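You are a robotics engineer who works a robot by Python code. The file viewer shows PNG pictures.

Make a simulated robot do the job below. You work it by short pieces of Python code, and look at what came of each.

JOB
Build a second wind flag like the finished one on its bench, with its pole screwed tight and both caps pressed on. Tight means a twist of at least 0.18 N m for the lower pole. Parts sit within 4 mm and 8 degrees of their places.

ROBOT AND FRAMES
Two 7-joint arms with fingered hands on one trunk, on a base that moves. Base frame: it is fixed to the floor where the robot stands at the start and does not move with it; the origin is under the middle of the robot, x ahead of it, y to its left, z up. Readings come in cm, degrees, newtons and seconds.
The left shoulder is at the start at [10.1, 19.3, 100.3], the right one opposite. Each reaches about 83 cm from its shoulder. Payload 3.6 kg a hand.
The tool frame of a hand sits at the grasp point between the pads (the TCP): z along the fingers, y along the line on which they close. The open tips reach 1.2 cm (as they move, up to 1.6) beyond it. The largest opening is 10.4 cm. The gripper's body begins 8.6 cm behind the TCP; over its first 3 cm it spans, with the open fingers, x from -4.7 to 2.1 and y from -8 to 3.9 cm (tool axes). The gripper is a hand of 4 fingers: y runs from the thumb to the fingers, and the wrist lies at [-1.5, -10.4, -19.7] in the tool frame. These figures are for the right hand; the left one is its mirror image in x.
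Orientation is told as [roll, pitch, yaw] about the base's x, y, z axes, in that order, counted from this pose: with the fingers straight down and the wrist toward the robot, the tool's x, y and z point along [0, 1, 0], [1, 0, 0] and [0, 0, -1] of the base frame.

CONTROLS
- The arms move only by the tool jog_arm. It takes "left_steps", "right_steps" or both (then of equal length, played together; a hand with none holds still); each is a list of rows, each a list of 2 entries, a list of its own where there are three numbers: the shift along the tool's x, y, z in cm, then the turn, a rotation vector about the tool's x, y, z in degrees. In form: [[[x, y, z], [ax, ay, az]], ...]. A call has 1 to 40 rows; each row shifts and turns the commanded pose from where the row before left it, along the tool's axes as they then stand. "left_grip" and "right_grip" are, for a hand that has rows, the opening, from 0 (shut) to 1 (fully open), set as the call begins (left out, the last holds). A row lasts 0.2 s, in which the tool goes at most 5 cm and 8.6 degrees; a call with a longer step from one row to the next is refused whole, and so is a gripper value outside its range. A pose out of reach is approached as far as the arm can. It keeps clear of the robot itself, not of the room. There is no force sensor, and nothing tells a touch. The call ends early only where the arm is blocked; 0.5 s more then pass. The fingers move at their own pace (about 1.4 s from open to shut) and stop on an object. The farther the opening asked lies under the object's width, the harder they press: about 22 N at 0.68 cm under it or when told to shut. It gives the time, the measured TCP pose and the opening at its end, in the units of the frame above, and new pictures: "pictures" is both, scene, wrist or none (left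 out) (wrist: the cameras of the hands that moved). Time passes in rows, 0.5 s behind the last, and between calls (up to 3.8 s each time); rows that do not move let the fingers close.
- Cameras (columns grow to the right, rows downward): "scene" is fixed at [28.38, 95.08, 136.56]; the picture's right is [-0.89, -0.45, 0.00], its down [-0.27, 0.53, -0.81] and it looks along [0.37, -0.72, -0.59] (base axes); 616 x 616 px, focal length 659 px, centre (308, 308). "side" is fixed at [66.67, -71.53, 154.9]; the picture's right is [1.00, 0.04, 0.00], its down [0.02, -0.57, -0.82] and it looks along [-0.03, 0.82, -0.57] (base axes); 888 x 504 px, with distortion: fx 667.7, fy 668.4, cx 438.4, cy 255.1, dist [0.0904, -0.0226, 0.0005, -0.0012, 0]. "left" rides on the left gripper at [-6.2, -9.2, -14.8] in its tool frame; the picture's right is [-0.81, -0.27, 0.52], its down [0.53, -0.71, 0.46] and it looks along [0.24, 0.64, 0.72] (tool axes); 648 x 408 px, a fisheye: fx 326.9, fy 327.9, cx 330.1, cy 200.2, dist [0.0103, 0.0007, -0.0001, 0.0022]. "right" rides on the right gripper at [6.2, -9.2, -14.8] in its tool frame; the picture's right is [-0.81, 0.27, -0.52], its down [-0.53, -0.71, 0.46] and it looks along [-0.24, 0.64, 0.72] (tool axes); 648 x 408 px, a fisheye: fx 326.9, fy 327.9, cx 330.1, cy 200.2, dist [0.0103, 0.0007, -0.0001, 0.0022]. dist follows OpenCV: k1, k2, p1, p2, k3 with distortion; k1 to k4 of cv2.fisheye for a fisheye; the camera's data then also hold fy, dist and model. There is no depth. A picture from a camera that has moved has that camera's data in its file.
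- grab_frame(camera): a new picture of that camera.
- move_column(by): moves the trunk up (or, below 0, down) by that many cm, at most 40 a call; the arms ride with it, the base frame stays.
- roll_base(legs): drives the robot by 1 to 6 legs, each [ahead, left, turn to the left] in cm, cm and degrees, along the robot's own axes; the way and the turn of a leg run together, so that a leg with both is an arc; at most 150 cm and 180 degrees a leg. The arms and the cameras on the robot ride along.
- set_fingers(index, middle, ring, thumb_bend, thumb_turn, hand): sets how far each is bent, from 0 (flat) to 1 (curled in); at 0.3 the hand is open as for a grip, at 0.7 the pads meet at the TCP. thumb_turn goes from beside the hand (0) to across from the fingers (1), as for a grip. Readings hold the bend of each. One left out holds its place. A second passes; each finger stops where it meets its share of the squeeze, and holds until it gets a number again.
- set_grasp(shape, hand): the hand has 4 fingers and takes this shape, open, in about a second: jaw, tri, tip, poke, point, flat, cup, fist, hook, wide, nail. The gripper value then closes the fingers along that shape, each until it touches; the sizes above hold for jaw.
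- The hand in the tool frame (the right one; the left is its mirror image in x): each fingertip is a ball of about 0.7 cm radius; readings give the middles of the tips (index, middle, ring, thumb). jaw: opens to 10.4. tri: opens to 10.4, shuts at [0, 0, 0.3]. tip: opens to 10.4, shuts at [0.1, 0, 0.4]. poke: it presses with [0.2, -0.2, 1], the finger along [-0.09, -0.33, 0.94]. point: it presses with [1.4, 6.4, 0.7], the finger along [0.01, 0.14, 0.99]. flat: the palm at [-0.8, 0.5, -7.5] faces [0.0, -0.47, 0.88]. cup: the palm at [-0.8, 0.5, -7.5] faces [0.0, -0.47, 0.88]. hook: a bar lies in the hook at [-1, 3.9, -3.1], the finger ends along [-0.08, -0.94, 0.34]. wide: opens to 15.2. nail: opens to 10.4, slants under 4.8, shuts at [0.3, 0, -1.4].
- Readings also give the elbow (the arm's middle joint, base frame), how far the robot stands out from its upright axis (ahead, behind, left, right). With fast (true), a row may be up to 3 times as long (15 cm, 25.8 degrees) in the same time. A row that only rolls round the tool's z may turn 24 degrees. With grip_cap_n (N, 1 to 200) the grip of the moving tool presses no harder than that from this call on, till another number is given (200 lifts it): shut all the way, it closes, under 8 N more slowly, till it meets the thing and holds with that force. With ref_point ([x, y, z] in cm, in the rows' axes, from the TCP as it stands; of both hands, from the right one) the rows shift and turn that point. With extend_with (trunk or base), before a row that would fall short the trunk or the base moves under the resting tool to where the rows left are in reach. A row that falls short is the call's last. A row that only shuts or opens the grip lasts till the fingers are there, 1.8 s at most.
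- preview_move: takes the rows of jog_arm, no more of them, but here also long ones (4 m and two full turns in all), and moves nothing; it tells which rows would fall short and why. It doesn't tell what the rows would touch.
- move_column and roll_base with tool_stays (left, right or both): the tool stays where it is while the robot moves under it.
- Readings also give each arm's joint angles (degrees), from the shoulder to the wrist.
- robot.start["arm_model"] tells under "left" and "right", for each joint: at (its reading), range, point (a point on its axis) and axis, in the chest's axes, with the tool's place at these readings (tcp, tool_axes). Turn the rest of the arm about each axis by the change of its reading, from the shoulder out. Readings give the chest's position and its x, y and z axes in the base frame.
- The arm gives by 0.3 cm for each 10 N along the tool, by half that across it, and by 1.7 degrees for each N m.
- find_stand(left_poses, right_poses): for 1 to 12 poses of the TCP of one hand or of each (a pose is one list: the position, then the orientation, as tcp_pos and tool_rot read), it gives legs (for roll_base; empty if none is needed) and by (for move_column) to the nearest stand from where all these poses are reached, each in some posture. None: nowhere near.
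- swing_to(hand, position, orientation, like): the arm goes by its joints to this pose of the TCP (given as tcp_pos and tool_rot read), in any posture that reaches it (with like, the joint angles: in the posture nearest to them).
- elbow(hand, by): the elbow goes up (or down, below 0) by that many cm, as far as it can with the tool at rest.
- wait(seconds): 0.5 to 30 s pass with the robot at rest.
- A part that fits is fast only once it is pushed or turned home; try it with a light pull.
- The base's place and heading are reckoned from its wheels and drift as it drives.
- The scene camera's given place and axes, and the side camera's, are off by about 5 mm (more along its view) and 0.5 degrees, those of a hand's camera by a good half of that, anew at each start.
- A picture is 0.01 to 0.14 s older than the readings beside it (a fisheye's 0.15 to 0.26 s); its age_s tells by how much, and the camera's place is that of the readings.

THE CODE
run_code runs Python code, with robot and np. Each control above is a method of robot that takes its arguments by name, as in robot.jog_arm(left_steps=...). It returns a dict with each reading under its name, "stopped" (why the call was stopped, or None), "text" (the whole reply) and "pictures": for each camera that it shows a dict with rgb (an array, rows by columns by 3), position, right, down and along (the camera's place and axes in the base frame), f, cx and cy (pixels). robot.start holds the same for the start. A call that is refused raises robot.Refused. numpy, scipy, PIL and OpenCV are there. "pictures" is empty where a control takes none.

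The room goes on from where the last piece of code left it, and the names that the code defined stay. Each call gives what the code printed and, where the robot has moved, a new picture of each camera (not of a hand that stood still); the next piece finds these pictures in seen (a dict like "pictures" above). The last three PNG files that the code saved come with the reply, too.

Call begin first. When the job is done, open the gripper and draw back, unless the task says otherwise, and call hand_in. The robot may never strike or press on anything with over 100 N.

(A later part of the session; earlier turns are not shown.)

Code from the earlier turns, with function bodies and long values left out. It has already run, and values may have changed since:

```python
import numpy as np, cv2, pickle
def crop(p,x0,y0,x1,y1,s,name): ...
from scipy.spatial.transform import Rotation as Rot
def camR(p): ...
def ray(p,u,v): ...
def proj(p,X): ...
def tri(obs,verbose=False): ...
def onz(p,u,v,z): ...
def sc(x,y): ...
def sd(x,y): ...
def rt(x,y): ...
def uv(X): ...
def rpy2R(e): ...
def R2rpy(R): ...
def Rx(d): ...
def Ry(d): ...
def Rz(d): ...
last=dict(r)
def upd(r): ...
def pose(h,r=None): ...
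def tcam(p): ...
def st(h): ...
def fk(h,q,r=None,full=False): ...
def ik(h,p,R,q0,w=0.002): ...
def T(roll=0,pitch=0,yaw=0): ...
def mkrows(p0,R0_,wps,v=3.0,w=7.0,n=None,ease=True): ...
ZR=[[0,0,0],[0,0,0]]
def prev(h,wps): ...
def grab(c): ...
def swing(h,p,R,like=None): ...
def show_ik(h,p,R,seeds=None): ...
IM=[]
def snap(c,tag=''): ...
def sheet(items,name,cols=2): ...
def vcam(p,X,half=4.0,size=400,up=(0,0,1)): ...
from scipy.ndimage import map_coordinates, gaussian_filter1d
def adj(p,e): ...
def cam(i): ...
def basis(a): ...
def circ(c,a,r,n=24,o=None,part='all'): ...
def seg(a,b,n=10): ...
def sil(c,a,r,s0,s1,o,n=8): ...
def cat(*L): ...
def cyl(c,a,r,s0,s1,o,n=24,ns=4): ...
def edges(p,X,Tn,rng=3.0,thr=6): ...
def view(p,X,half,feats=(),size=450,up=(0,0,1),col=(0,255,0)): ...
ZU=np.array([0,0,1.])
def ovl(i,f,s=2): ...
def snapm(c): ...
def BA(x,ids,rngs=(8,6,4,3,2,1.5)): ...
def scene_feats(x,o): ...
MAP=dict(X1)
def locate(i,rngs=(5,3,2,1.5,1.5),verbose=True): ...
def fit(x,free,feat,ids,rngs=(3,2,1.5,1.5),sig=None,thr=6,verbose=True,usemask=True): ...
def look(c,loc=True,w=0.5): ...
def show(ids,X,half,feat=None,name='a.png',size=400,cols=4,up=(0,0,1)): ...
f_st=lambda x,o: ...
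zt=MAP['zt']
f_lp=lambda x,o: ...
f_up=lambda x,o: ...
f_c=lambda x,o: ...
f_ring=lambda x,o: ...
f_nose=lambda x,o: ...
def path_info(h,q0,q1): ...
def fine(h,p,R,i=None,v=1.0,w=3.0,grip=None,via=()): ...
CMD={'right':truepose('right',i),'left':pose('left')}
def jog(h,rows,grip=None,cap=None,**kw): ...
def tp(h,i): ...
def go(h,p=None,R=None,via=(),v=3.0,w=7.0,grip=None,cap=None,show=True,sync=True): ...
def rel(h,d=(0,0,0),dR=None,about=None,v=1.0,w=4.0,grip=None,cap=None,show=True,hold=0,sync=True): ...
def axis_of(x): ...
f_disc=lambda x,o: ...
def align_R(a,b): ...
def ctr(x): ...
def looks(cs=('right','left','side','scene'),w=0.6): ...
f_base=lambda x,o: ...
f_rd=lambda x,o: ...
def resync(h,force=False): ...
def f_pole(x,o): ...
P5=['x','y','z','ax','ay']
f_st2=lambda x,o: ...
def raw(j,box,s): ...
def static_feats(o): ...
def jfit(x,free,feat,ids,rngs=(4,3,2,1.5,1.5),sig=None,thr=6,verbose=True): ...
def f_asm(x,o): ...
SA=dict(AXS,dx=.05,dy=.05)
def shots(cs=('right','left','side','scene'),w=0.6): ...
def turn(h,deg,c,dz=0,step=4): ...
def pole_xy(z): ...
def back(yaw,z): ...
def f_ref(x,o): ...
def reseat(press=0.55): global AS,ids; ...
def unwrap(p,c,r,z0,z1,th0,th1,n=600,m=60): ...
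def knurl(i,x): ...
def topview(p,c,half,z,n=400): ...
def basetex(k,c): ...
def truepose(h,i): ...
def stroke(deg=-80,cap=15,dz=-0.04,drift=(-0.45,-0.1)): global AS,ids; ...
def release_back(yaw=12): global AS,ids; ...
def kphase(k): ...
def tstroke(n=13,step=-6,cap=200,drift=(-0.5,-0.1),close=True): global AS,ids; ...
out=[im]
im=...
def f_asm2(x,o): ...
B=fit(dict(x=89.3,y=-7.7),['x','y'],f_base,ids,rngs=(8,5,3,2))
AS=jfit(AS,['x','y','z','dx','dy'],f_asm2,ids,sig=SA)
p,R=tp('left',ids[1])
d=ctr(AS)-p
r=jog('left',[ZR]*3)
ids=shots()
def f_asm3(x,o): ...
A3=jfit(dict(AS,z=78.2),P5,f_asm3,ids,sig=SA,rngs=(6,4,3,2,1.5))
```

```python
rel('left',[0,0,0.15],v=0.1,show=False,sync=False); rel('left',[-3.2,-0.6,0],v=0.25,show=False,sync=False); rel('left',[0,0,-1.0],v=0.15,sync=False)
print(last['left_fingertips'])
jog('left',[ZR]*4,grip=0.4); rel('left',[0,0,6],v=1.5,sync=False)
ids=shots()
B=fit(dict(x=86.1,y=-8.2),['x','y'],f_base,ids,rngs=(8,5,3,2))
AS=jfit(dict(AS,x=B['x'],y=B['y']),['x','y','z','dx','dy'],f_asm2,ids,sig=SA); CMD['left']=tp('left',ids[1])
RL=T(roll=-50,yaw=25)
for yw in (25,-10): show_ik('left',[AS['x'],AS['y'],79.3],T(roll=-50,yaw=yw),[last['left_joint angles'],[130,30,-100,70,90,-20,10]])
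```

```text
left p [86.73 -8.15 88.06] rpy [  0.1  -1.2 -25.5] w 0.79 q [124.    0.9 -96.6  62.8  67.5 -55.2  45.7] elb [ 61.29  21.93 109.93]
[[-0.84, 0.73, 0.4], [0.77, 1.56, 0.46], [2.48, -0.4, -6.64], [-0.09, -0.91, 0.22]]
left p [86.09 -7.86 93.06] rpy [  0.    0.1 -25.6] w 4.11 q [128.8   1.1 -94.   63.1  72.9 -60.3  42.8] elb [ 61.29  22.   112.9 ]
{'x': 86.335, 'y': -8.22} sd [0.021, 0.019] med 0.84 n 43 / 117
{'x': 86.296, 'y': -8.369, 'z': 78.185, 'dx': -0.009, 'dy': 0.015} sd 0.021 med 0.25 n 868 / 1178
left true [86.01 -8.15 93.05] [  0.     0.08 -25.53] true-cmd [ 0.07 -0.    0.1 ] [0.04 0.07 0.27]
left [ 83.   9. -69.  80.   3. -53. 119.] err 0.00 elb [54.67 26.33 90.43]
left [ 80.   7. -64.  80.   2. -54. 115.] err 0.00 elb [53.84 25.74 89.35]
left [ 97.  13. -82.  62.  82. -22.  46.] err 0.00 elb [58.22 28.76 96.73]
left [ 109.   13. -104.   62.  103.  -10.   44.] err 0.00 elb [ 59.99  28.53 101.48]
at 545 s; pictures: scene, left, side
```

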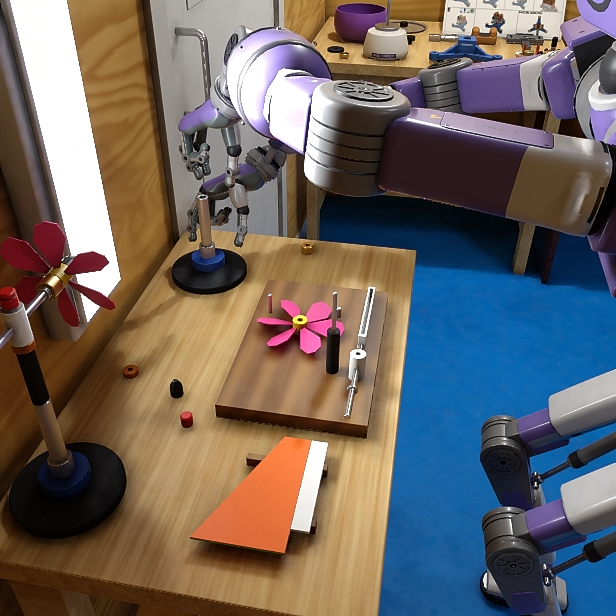

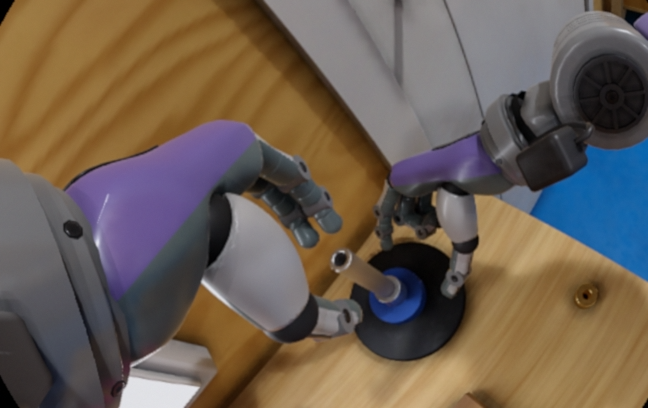

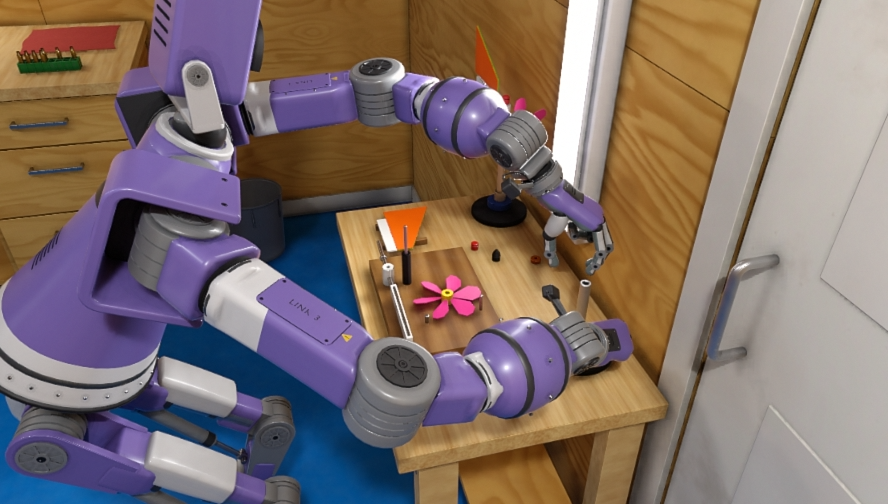

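```python
for j in ids: IM[j]['e']=np.zeros(6); locate(j,verbose=False)
def blob_base(j):
    p=cam(j); im=p['rgb'].astype(int); m=(im[...,2]>im[...,0]+45)&(im[...,2]>90)
    c=proj(p,[87.5,-8,77.5]); yy,xx=np.nonzero(m); k=np.hypot(xx-c[0],yy-c[1])<(25 if IM[j]['cam']=='scene' else 60); return onz(p,xx[k].mean(),yy[k].mean(),77.4)
print([blob_base(j) for j in (ids[0],ids[1],ids[3])])
b=blob_base(ids[1]); B=fit(dict(x=b[0],y=b[1]),['x','y'],f_base,ids,rngs=(8,5,3,2))
AS=jfit(dict(AS,x=B['x'],y=B['y'],z=77.87,dx=.03,dy=.04),['x','y','z','dx','dy'],f_asm2,ids,sig=SA); CMD['left']=tp('left',ids[1]); CMD['right']=tp('right',ids[0])
show(ids,ctr(AS)+[0,0,3],8,[lambda o:f_asm2(AS,o)],size=450,cols=4)
```

```text
[array([88.05, -8.09, 77.4 ]), array([87.71, -7.47, 77.4 ]), array([88.69, -8.31, 77.4 ])]
{'x': 88.265, 'y': -8.251} sd [0.013, 0.017] med 0.81 n 56 / 152
{'x': 88.731, 'y': -8.648, 'z': 77.927, 'dx': 0.007, 'dy': 0.032} sd 0.013 med 0.24 n 1154 / 1444
left true [86.06 -8.23 92.97] [  0.03   0.32 -25.64] true-cmd [ 0.05 -0.08 -0.08] [ 0.13  0.21 -0.11]
right true [ 88.63 -12.38  79.29] [40.01  0.03  0.18] true-cmd [ 0.11 -0.16  0.14] [-0.09  0.02  0.21]
at 545 s; pictures: a.png
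```

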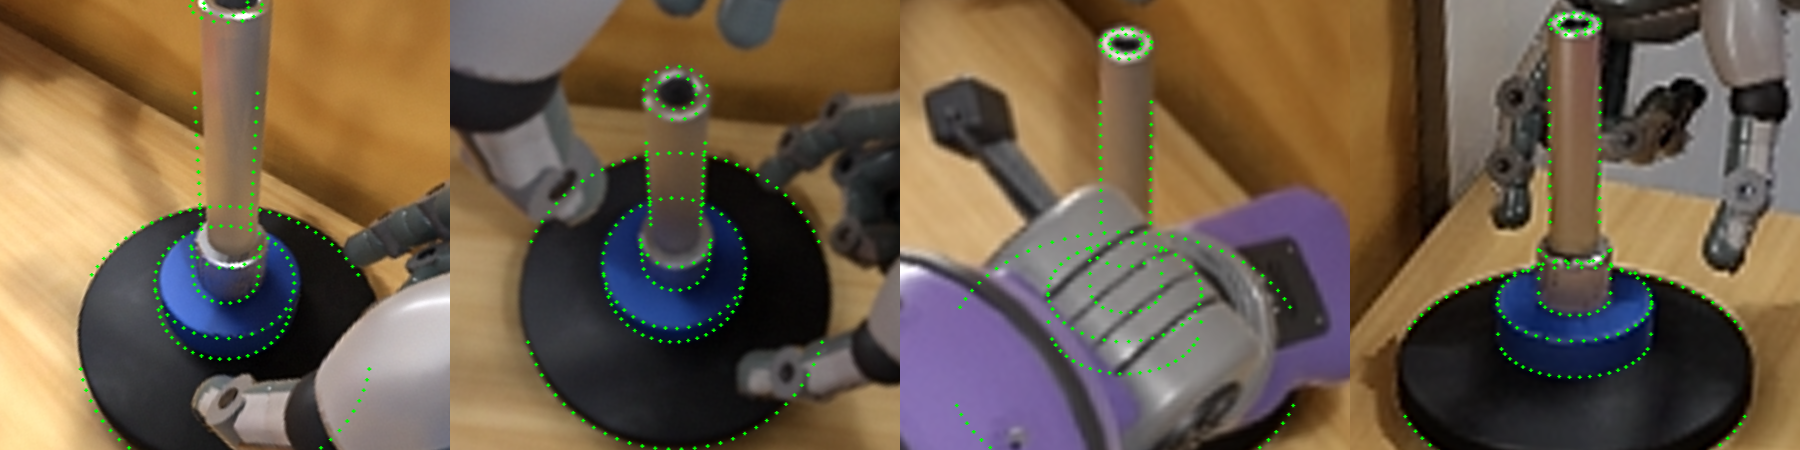

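```python
go('left',[80,4,94],T(yaw=-45,pitch=-10),via=[([84,-2,96],T(yaw=-35))],grip=0.3)
ids=shots()
AS=jfit(AS,['x','y','z','dx','dy'],f_asm2,ids,sig=SA,rngs=(7,5,3,2,1.5,1.5)); CMD['left']=tp('left',ids[1]); CMD['right']=tp('right',ids[0])
def collar_pose(yaw,lean=42,z=79.1):
    R=T(roll=lean,yaw=yaw); return np.array([AS['x'],AS['y'],z])-R@np.array([0.03,0,0.35]),R
p,R=collar_pose(0); go('right',p+[0,-0.3,0.6],R,v=0.6,w=2,grip=0.48)
ids=shots(); AS=jfit(AS,['x','y','z','dx','dy'],f_asm2,ids,sig=SA); CMD['right']=tp('right',ids[0])
p,R=collar_pose(0); go('right',p,R,v=0.3,w=2)
ids=shots(); AS=jfit(AS,['x','y','z','dx','dy'],f_asm2,ids,sig=SA); p,R=tp('right',ids[0]); tips=np.array(last['right_fingertips'])@R.T+p; print(tips)
show(ids,ctr(AS)+[0,0,2],6,[tips],size=600,cols=2)
```

```text
left p [79.89  4.26 93.92] rpy [  0.4 -10.2 -45.2] w 3.13 q [123.6  36.  -89.2 102.   70.4 -48.   28.6] elb [ 56.88  40.11 110.81]
{'x': 88.773, 'y': -8.662, 'z': 77.872, 'dx': -0.0, 'dy': 0.055} sd 0.013 med 0.25 n 1210 / 1535
left true [79.94  4.11 93.95] [  0.1   -9.94 -45.26] true-cmd [-0.06  0.11 -0.05] [ 0.11 -0.02 -0.25]
right true [ 88.53 -12.2   79.14] [40.09 -0.02 -0.01] true-cmd [-0.1   0.18 -0.14] [ 0.08 -0.05 -0.19]
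right p [88.74 -9.09 79.95] rpy [41.4 -0.3  0.1] w 4.98 q [ 97.4  44.2 -79.4  72.5  98.6 -27.   26.4] elb [ 52.18 -34.3  100.53]
{'x': 88.781, 'y': -8.668, 'z': 77.903, 'dx': 0.018, 'dy': 0.08} sd 0.014 med 0.25 n 1160 / 1486
right true [88.79 -9.19 79.99] [41.64 -0.24  0.01] true-cmd [0.01 0.03 0.05] [-0.36 -0.24  0.01]
right p [88.82 -8.82 79.26] rpy [41.9 -0.3  0. ] w 4.98 q [ 96.2  43.4 -78.6  71.3  99.7 -26.7  24.6] elb [ 52.36 -33.67 100.  ]
{'x': 88.788, 'y': -8.668, 'z': 77.893, 'dx': 0.029, 'dy': 0.094} sd 0.013 med 0.24 n 1164 / 1505
right true [88.83 -8.98 79.23] [42.15 -0.03  0.02] true-cmd [ 0.05 -0.06 -0.11] [ 0.15 -0.03  0.02]
[[ 92.02  -8.7   78.9 ]
 [ 88.46 -12.81  82.17]
 [ 88.12 -14.52  81.65]
 [ 85.55  -8.72  79.02]]
at 552 s; pictures: scene, right, left, side, a.png
```

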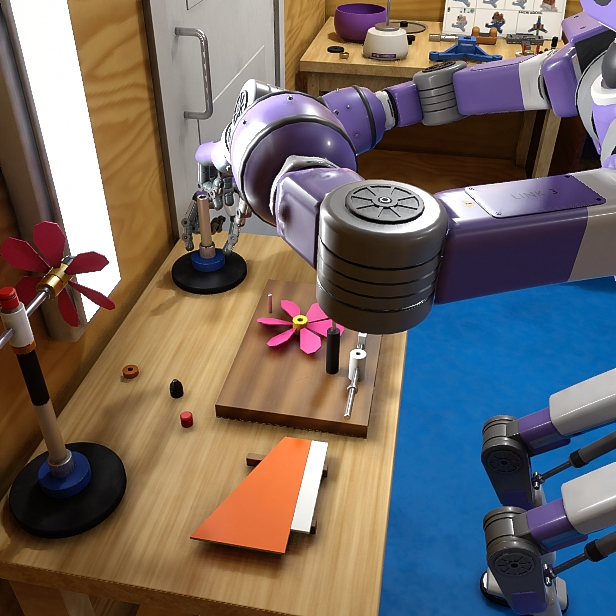

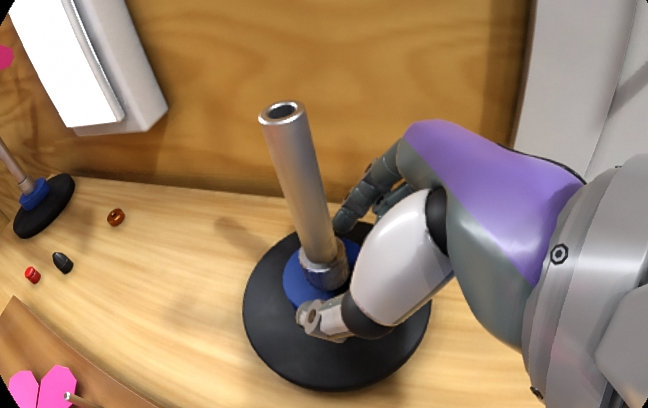

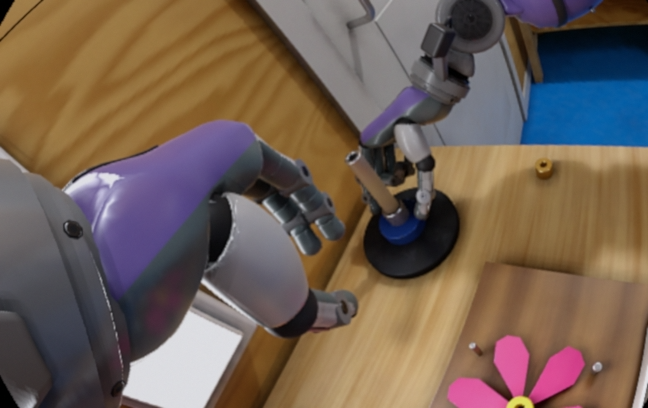

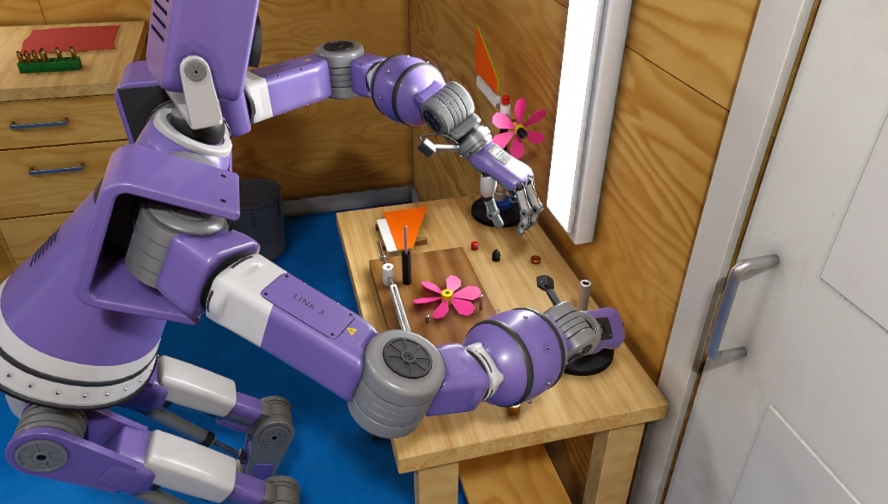

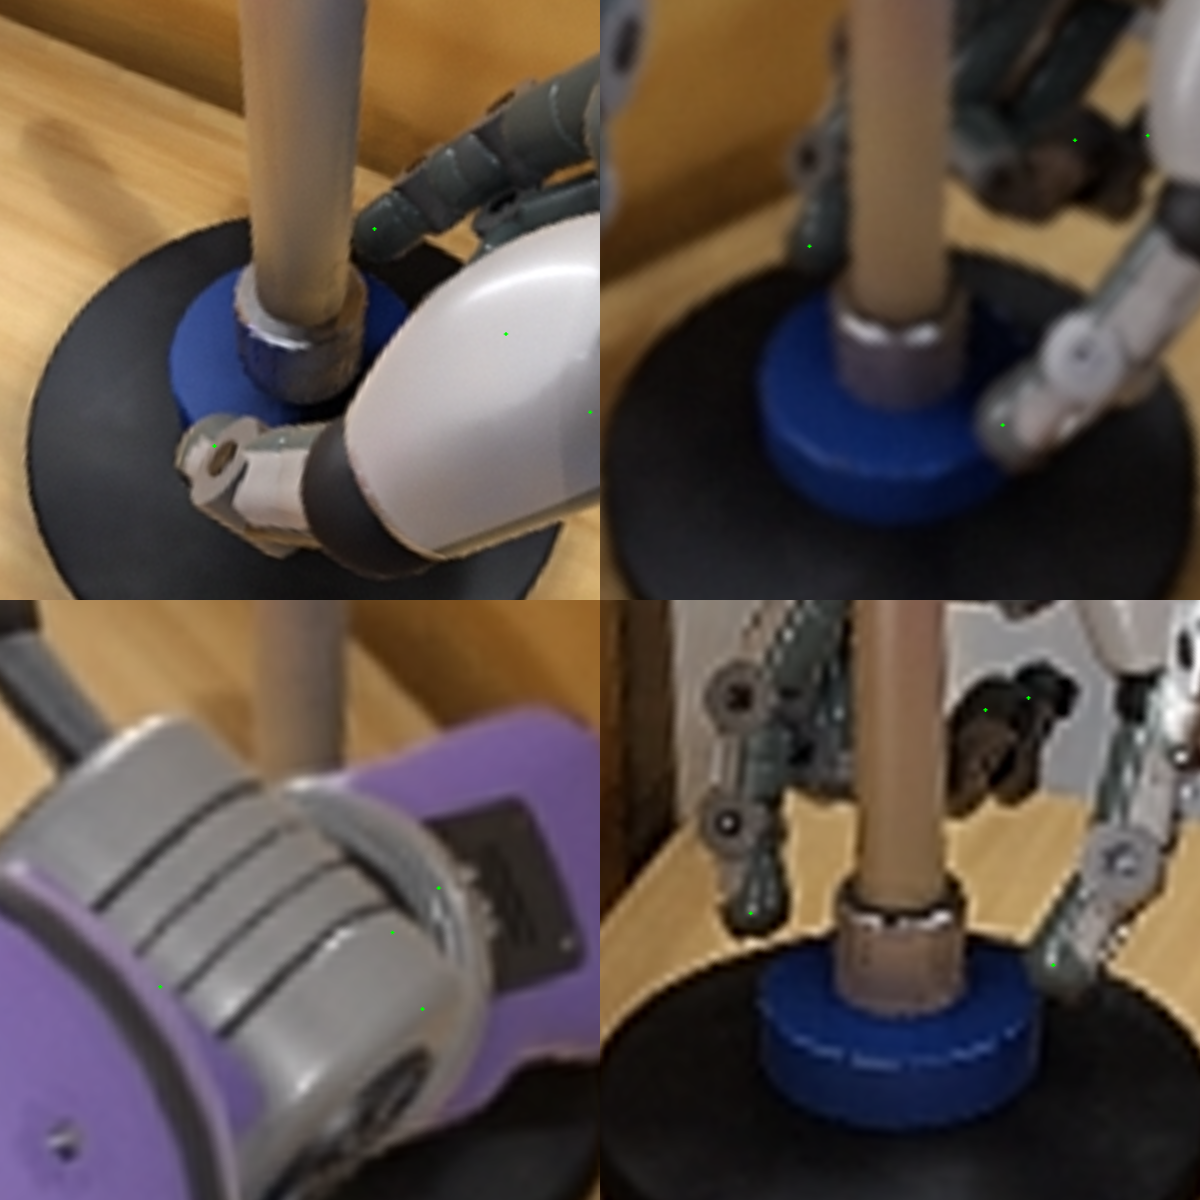

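```python
rel('right',[0,0.05,0.1],show=False)
jog('right',[ZR],grip=0.0,cap=20); r=jog('right',[ZR]*4); print(r['right_gripper_width'],r['right_fingertips'])
rel('right',[0,0,0.25],v=0.1,show=False)
for k in range(3):
    rel('right',[-1.0,0.1,0],v=0.2,show=False,sync=False)
    ids=shots(); p,R=pose('right'); print(p-CMD['right'][0],last['right_fingertips'])
    for j in ids: locate(j,verbose=False)
    AS=dict(AS,x=AS['x']-0.85,y=AS['y']+.1); AS.update(fit(dict(x=AS['x'],y=AS['y']),['x','y'],f_base,ids,rngs=(8,5,3,2)))
    AS=jfit(AS,['x','y','z','dx','dy'],f_asm2,ids,sig=SA,rngs=(7,5,3,2,1.5,1.5))
show(ids,ctr(AS)+[0,0,2],7,[lambda o:f_asm2(AS,o)],size=450,cols=4)
```

```text
1.86 [[0.09, 1.66, 0.36], [-0.95, -0.27, -5.89], [-2.47, -0.53, -6.49], [-0.01, -1.7, 0.17]]
[ 0.26 -0.02 -0.31] [[0.01, 1.89, 0.33], [-0.95, -0.27, -5.89], [-2.49, -0.39, -6.47], [-0.01, -1.41, 0.23]]
{'x': 88.284, 'y': -8.499} sd [0.011, 0.009] med 0.35 n 154 / 205
{'x': 88.259, 'y': -8.515, 'z': 77.898, 'dx': 0.052, 'dy': 0.065} sd 0.014 med 0.25 n 1176 / 1502
[ 0.29 -0.08 -0.27] [[0.01, 1.89, 0.33], [-0.95, -0.27, -5.89], [-2.49, -0.39, -6.47], [0.1, -1.29, 0.23]]
{'x': 87.325, 'y': -8.277} sd [0.01, 0.009] med 0.36 n 151 / 210
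{'x': 87.295, 'y': -8.315, 'z': 77.906, 'dx': 0.083, 'dy': 0.038} sd 0.014 med 0.25 n 1197 / 1509
[ 0.28  0.03 -0.14] [[0.01, 1.89, 0.33], [-0.95, -0.27, -5.89], [-2.49, -0.39, -6.47], [0.08, -1.34, 0.13]]
{'x': 86.371, 'y': -8.096} sd [0.008, 0.008] med 0.27 n 177 / 207
{'x': 86.328, 'y': -8.098, 'z': 77.883, 'dx': 0.071, 'dy': 0.028} sd 0.014 med 0.25 n 1195 / 1517
at 564 s; pictures: scene, right, side, a.png
```

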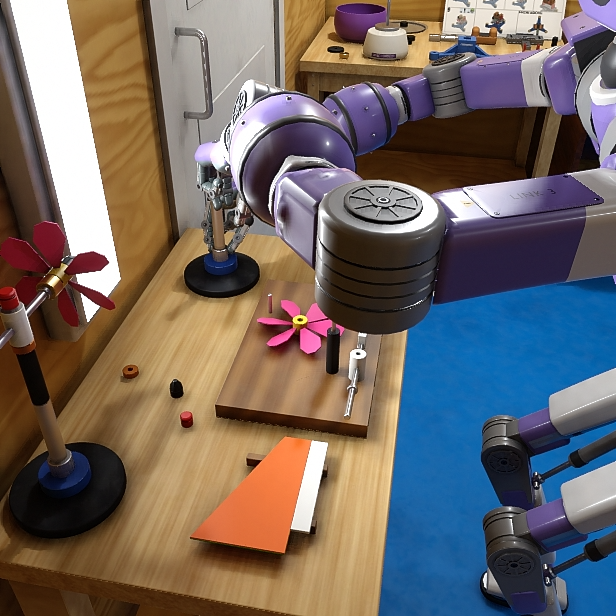

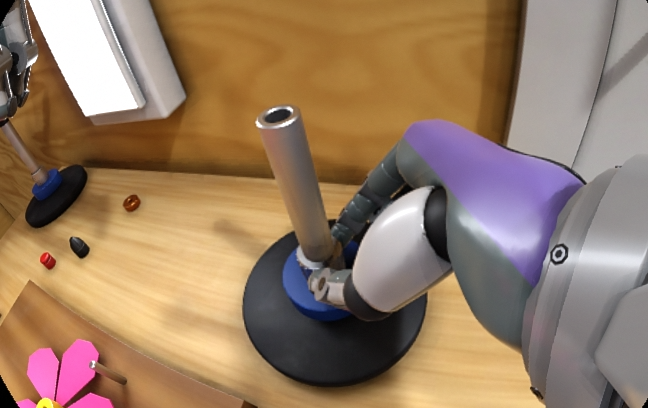

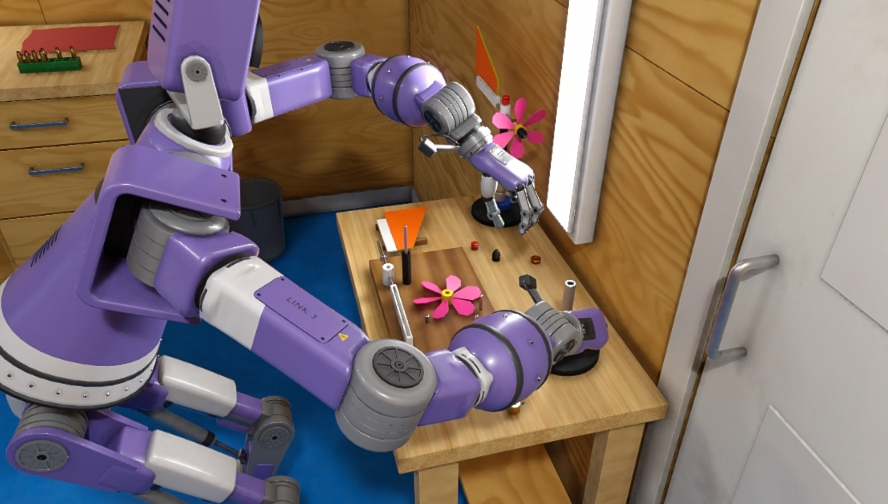

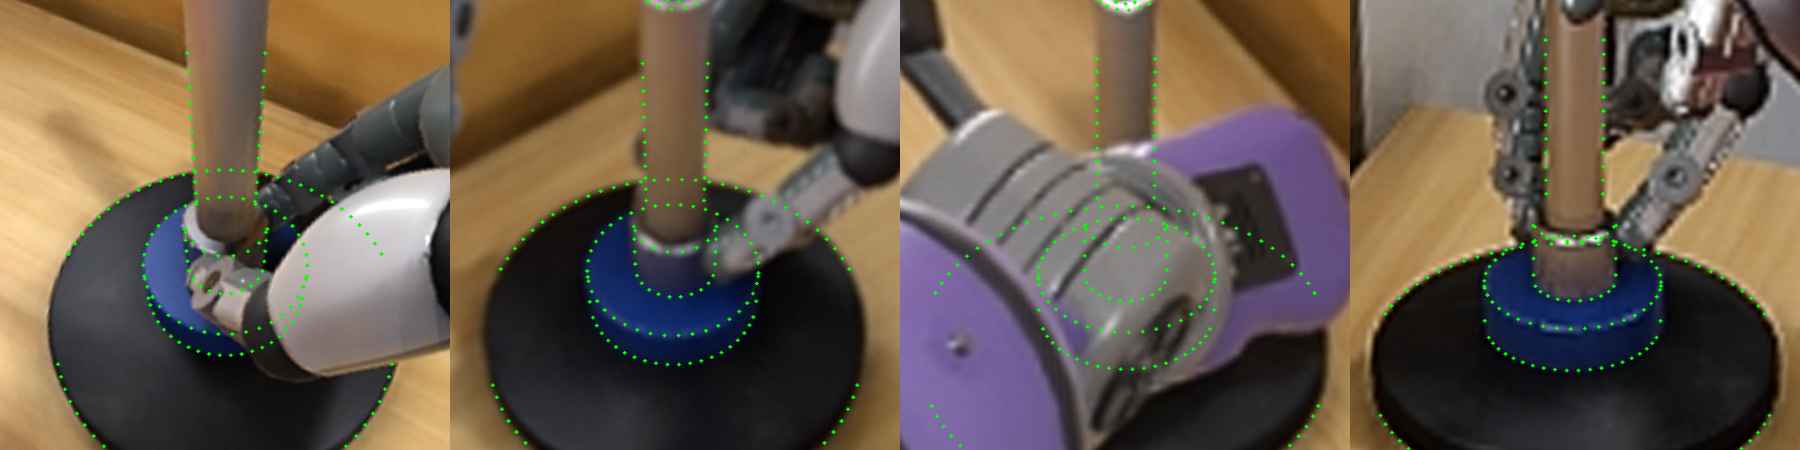

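```python
rel('right',[0.25,0,-0.2],v=0.2,show=False,sync=False); jog('right',[ZR]*4,grip=0.48)
def goto_collar(yaw,z=79.05):
    global AS,ids
    y0=R2rpy(CMD['right'][1])[2]; turn('right',yaw-y0,[AS['x'],AS['y'],0],0,5)
    for k in range(2):
        ids=shots(); AS=jfit(AS,['x','y','z','dx','dy'],f_asm2,ids,sig=SA,verbose=k==1); p0,R0_=truepose('right',ids[0])
        p,R=collar_pose(yaw,z=z)
        if k==0: rel('right',p-p0,R@R0_.T,v=0.2,w=1,show=False)
    print('off',p0-p)
def knurl2(i,x,hw=60):
    p=cam(i); c=ctr(x)+[.02,-.02,0]; az=np.degrees(np.arctan2(*(p['position']-c)[1::-1]))%360
    th=np.linspace(az-hw,az+hw,600); u=unwrap(p,c,1.29,x['z']+.3,x['z']+1.9,az-hw,az+hw); g=u.astype(float).mean((0,2)); g=g-gaussian_filter1d(g,40)
    z=(-np.clip(g,-8,8)*np.hanning(600)**.3*np.exp(1j*np.radians(th*20))).sum(); return np.degrees(np.angle(z))/20%18,abs(z)/600,u
goto_collar(25); iA=ids
print(knurl2(ids[0],AS)[:2])
sheet([vcam(cam(ids[0]),ctr(AS)+[0,0,1],2,500)['rgb'],vcam(cam(ids[0]),ctr(AS)+[0,0,11],1.4,500)['rgb'],vcam(cam(ids[1]),ctr(AS)+[0,0,1],2,500)['rgb']],'a.png',3)
```

```text
{'x': 86.317, 'y': -8.098, 'z': 77.944, 'dx': 0.067, 'dy': 0.023} sd 0.013 med 0.25 n 1139 / 1469
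off [-0.02  0.07 -0.03]
(np.float64(16.671387209345642), np.float64(0.10700453939128331))
at 571 s; pictures: scene, right, side, a.png
```

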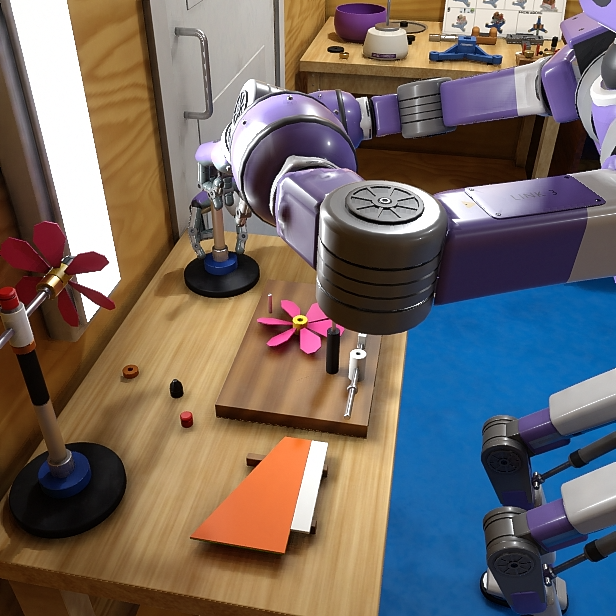

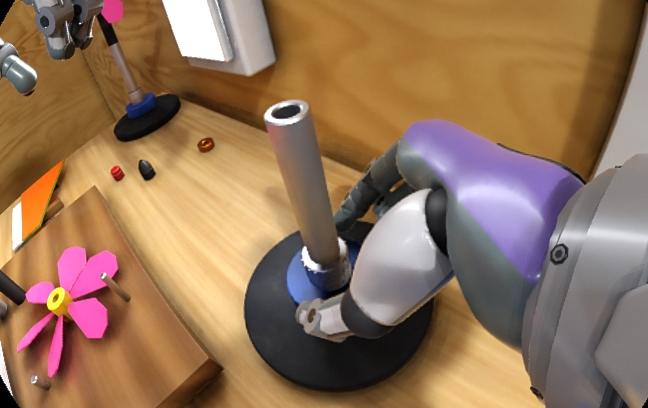

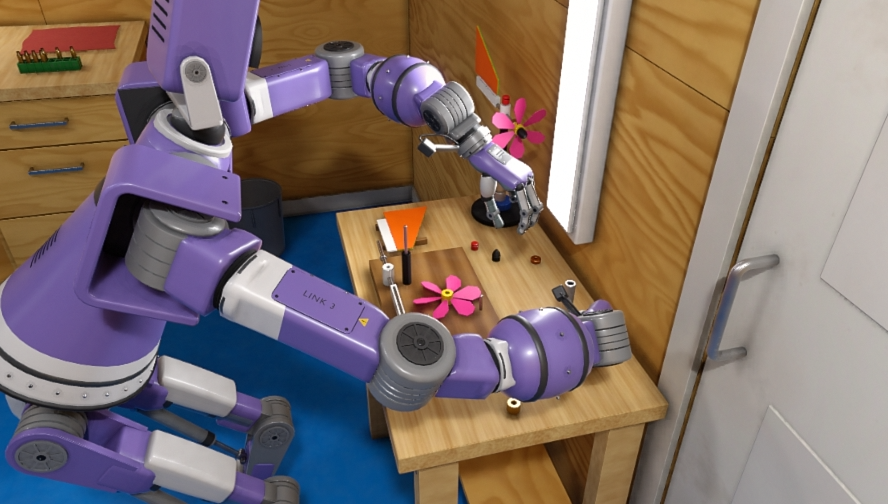

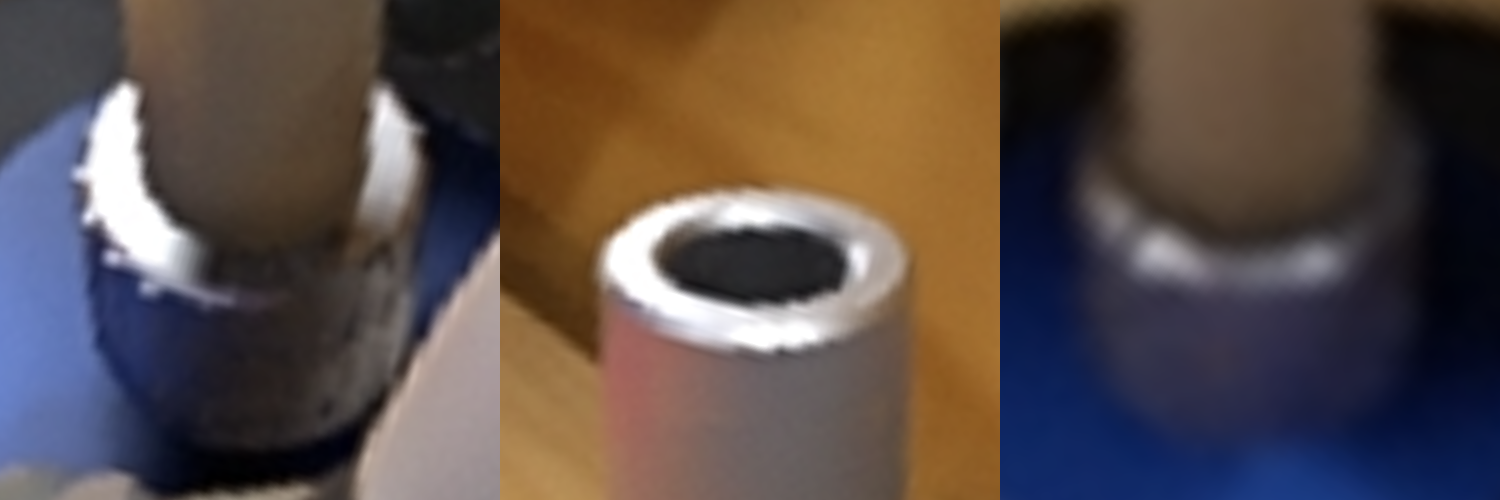

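```python
def cstroke(deg=-50,step=5,cap=200):
    global AS,ids
    jog('right',[ZR],grip=0.0,cap=cap); r=jog('right',[ZR]*4); rel('right',[0,0,-0.12],v=0.1,show=False,sync=False)
    c=np.array([AS['x'],AS['y'],0])+ (CMD['right'][0]-truepose('right',ids[0])[0])*[1,1,0]; S_=[]
    for k in range(int(abs(deg)/step)+1):
        if k: turn('right',np.sign(deg)*step,c,0,2.5)
        ids=shots(); AS=jfit(AS,['x','y','z','dx','dy'],f_asm2,ids,sig=SA,verbose=False,rngs=(4,2,1.5)); p,R=truepose('right',ids[0]); S_.append(ids)
        print(k,'base',ctr(AS),'lag',np.degrees(Rot.from_matrix(R@CMD['right'][1].T).as_rotvec()),p-CMD['right'][0],'tips',np.array(last['right_fingertips'])[[0,3]].ravel())
    return S_
S1=cstroke()
sheet([vcam(cam(s[0]),ctr(AS)+[0,0,1.3],2.6,300)['rgb'] for s in S1],'a.png',6)
sheet([np.dstack([basetex(s[1],ctr(AS))]*3) for s in S1[::2]],'b.png',3)
```

```text
0 base [86.32 -8.09 77.93] lag [ 0.2   0.07 -0.04] [-0.16  0.03  0.05] tips [ 0.01  1.71  0.39  0.05 -1.61  0.17]
1 base [86.33 -8.09 77.92] lag [0.19 0.01 0.27] [-0.14  0.02  0.05] tips [ 0.01  1.71  0.39 -0.06 -1.69  0.21]
2 base [86.32 -8.1  77.9 ] lag [ 0.26 -0.13 -0.05] [-0.13  0.01  0.06] tips [ 0.02  1.65  0.42 -0.06 -1.69  0.21]
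3 base [86.32 -8.09 77.87] lag [0.31 0.09 0.33] [-0.13  0.04  0.03] tips [-0.02  1.68  0.47  0.06 -1.71  0.15]
4 base [86.32 -8.09 77.89] lag [ 0.29 -0.15  0.43] [-0.12  0.01  0.02] tips [ 0.01  1.63  0.42  0.06 -1.71  0.15]
5 base [86.33 -8.1  77.86] lag [0.32 0.13 0.36] [-0.09  0.01 -0.  ] tips [ 0.01  1.63  0.42  0.06 -1.71  0.15]
6 base [86.32 -8.09 77.89] lag [ 0.29 -0.01  0.32] [-0.1   0.02  0.05] tips [ 0.01  1.63  0.42  0.06 -1.71  0.15]
7 base [86.32 -8.09 77.89] lag [0.27 0.13 0.3 ] [-0.08  0.    0.04] tips [ 0.01  1.63  0.42  0.06 -1.71  0.15]
8 base [86.32 -8.09 77.89] lag [0.14 0.19 0.27] [-0.1   0.02  0.04] tips [ 0.01  1.63  0.42  0.06 -1.71  0.15]
9 base [86.32 -8.09 77.88] lag [0.17 0.1  0.31] [-0.07 -0.03  0.02] tips [ 0.01  1.63  0.42  0.06 -1.71  0.15]
10 base [86.32 -8.08 77.89] lag [0.04 0.   0.21] [-0.09  0.04  0.01] tips [ 0.01  1.63  0.42  0.06 -1.63  0.24]
at 589 s; pictures: scene, right, side, a.png, b.png
```

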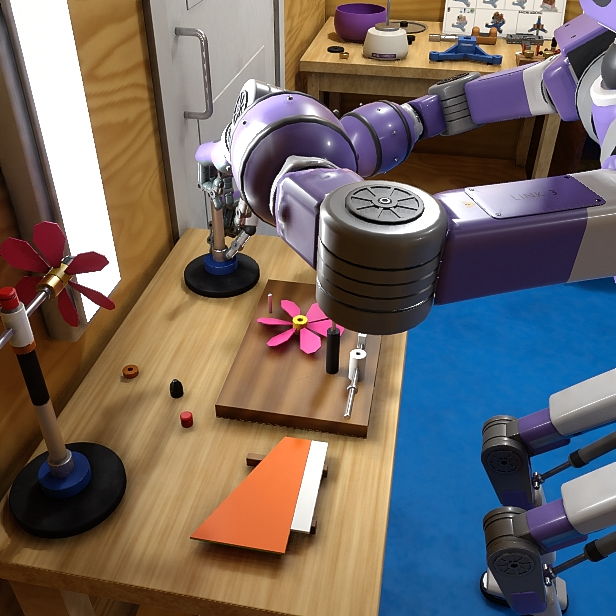

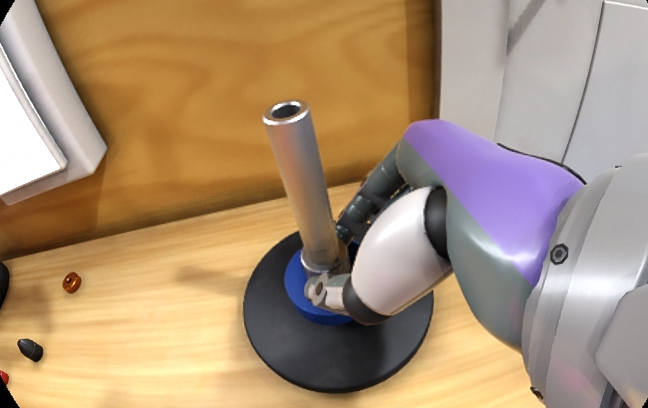

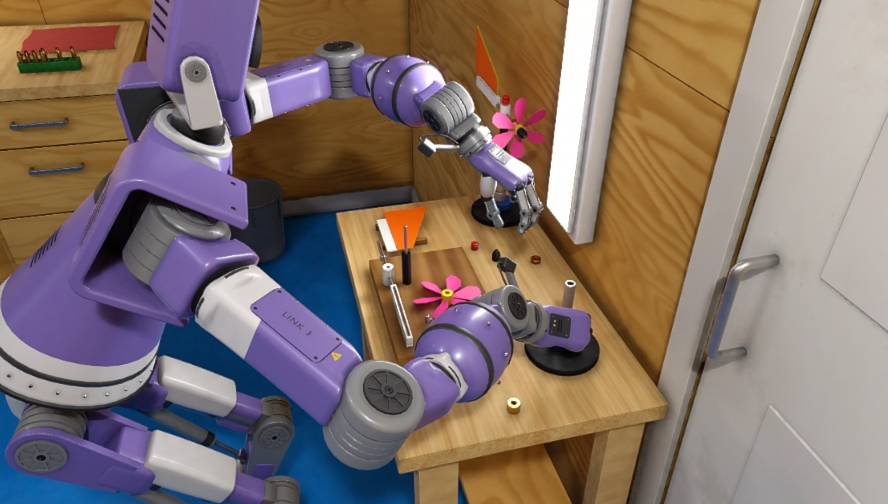

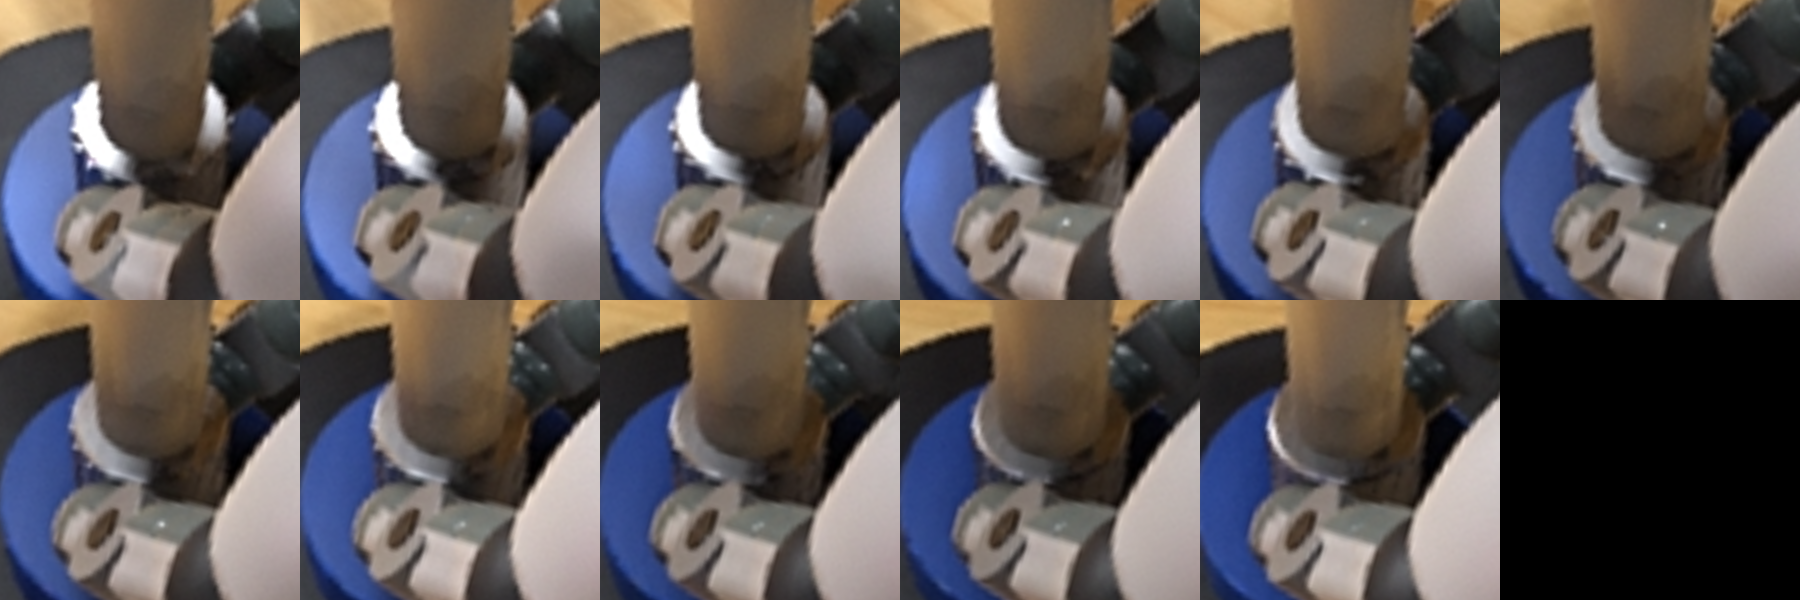

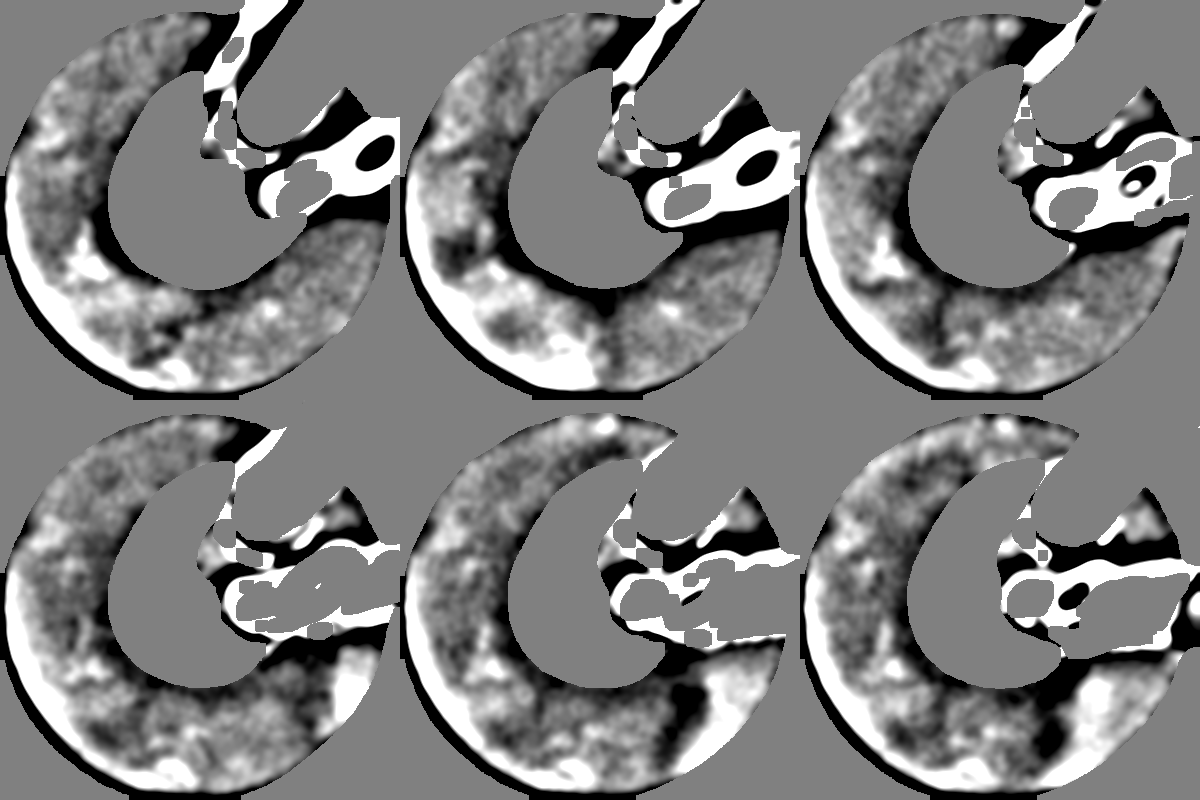

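```python
def again(yaw=25):
    rel('right',[0,0,0.12],show=False,sync=False,grip=0.48,hold=4); goto_collar(yaw)
    return vcam(cam(ids[0]),ctr(AS)+[0,0,1],2,400)['rgb']
pics=[vcam(cam(iA[0]),ctr(AS)+[0,0,1],2,400)['rgb'],again()]
S2=cstroke(-60,10); pics.append(again())
sheet(pics,'a.png',4)
sheet([vcam(cam(s[0]),ctr(AS)+[0,0,1.3],2.6,300)['rgb'] for s in S2],'b.png',7)
sheet([np.dstack([basetex(s[1],ctr(AS))]*3) for s in S2[::2]],'c.png',4)
```

```text
{'x': 86.325, 'y': -8.09, 'z': 77.92, 'dx': 0.063, 'dy': 0.009} sd 0.013 med 0.25 n 1152 / 1470
off [ 0.06  0.   -0.03]
0 base [86.31 -8.1  77.9 ] lag [ 0.19 -0.04  0.24] [-0.01 -0.09  0.03] tips [ 0.12  1.65  0.4   0.02 -1.72  0.24]
1 base [86.32 -8.1  77.88] lag [ 0.27 -0.02  0.21] [-0.01 -0.13 -0.02] tips [ 0.12  1.65  0.4   0.11 -1.69  0.22]
2 base [86.32 -8.11 77.85] lag [ 0.15 -0.15 -0.03] [ 0.01 -0.18 -0.01] tips [ 0.17  1.53  0.35  0.11 -1.69  0.22]
3 base [86.32 -8.09 77.87] lag [ 0.01 -0.15  0.26] [-0.02 -0.22 -0.  ] tips [ 0.17  1.53  0.35  0.27 -1.7   0.16]
4 base [86.31 -8.09 77.86] lag [0.09 0.3  0.27] [-0.03 -0.25 -0.03] tips [ 0.17  1.53  0.35  0.2  -1.73  0.16]
5 base [86.32 -8.08 77.88] lag [0.32 0.2  0.26] [-0.08 -0.24 -0.09] tips [ 0.11  1.4   0.35  0.2  -1.73  0.16]
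6 base [86.32 -8.1  77.88] lag [-0.04 -0.06  0.18] [-0.16 -0.15 -0.06] tips [-0.01  1.38  0.44  0.01 -1.79  0.17]
{'x': 86.325, 'y': -8.09, 'z': 77.893, 'dx': 0.076, 'dy': 0.016} sd 0.013 med 0.25 n 1144 / 1478
off [-0.03 -0.05 -0.02]
at 616 s; pictures: scene, right, side, a.png, c.png
```

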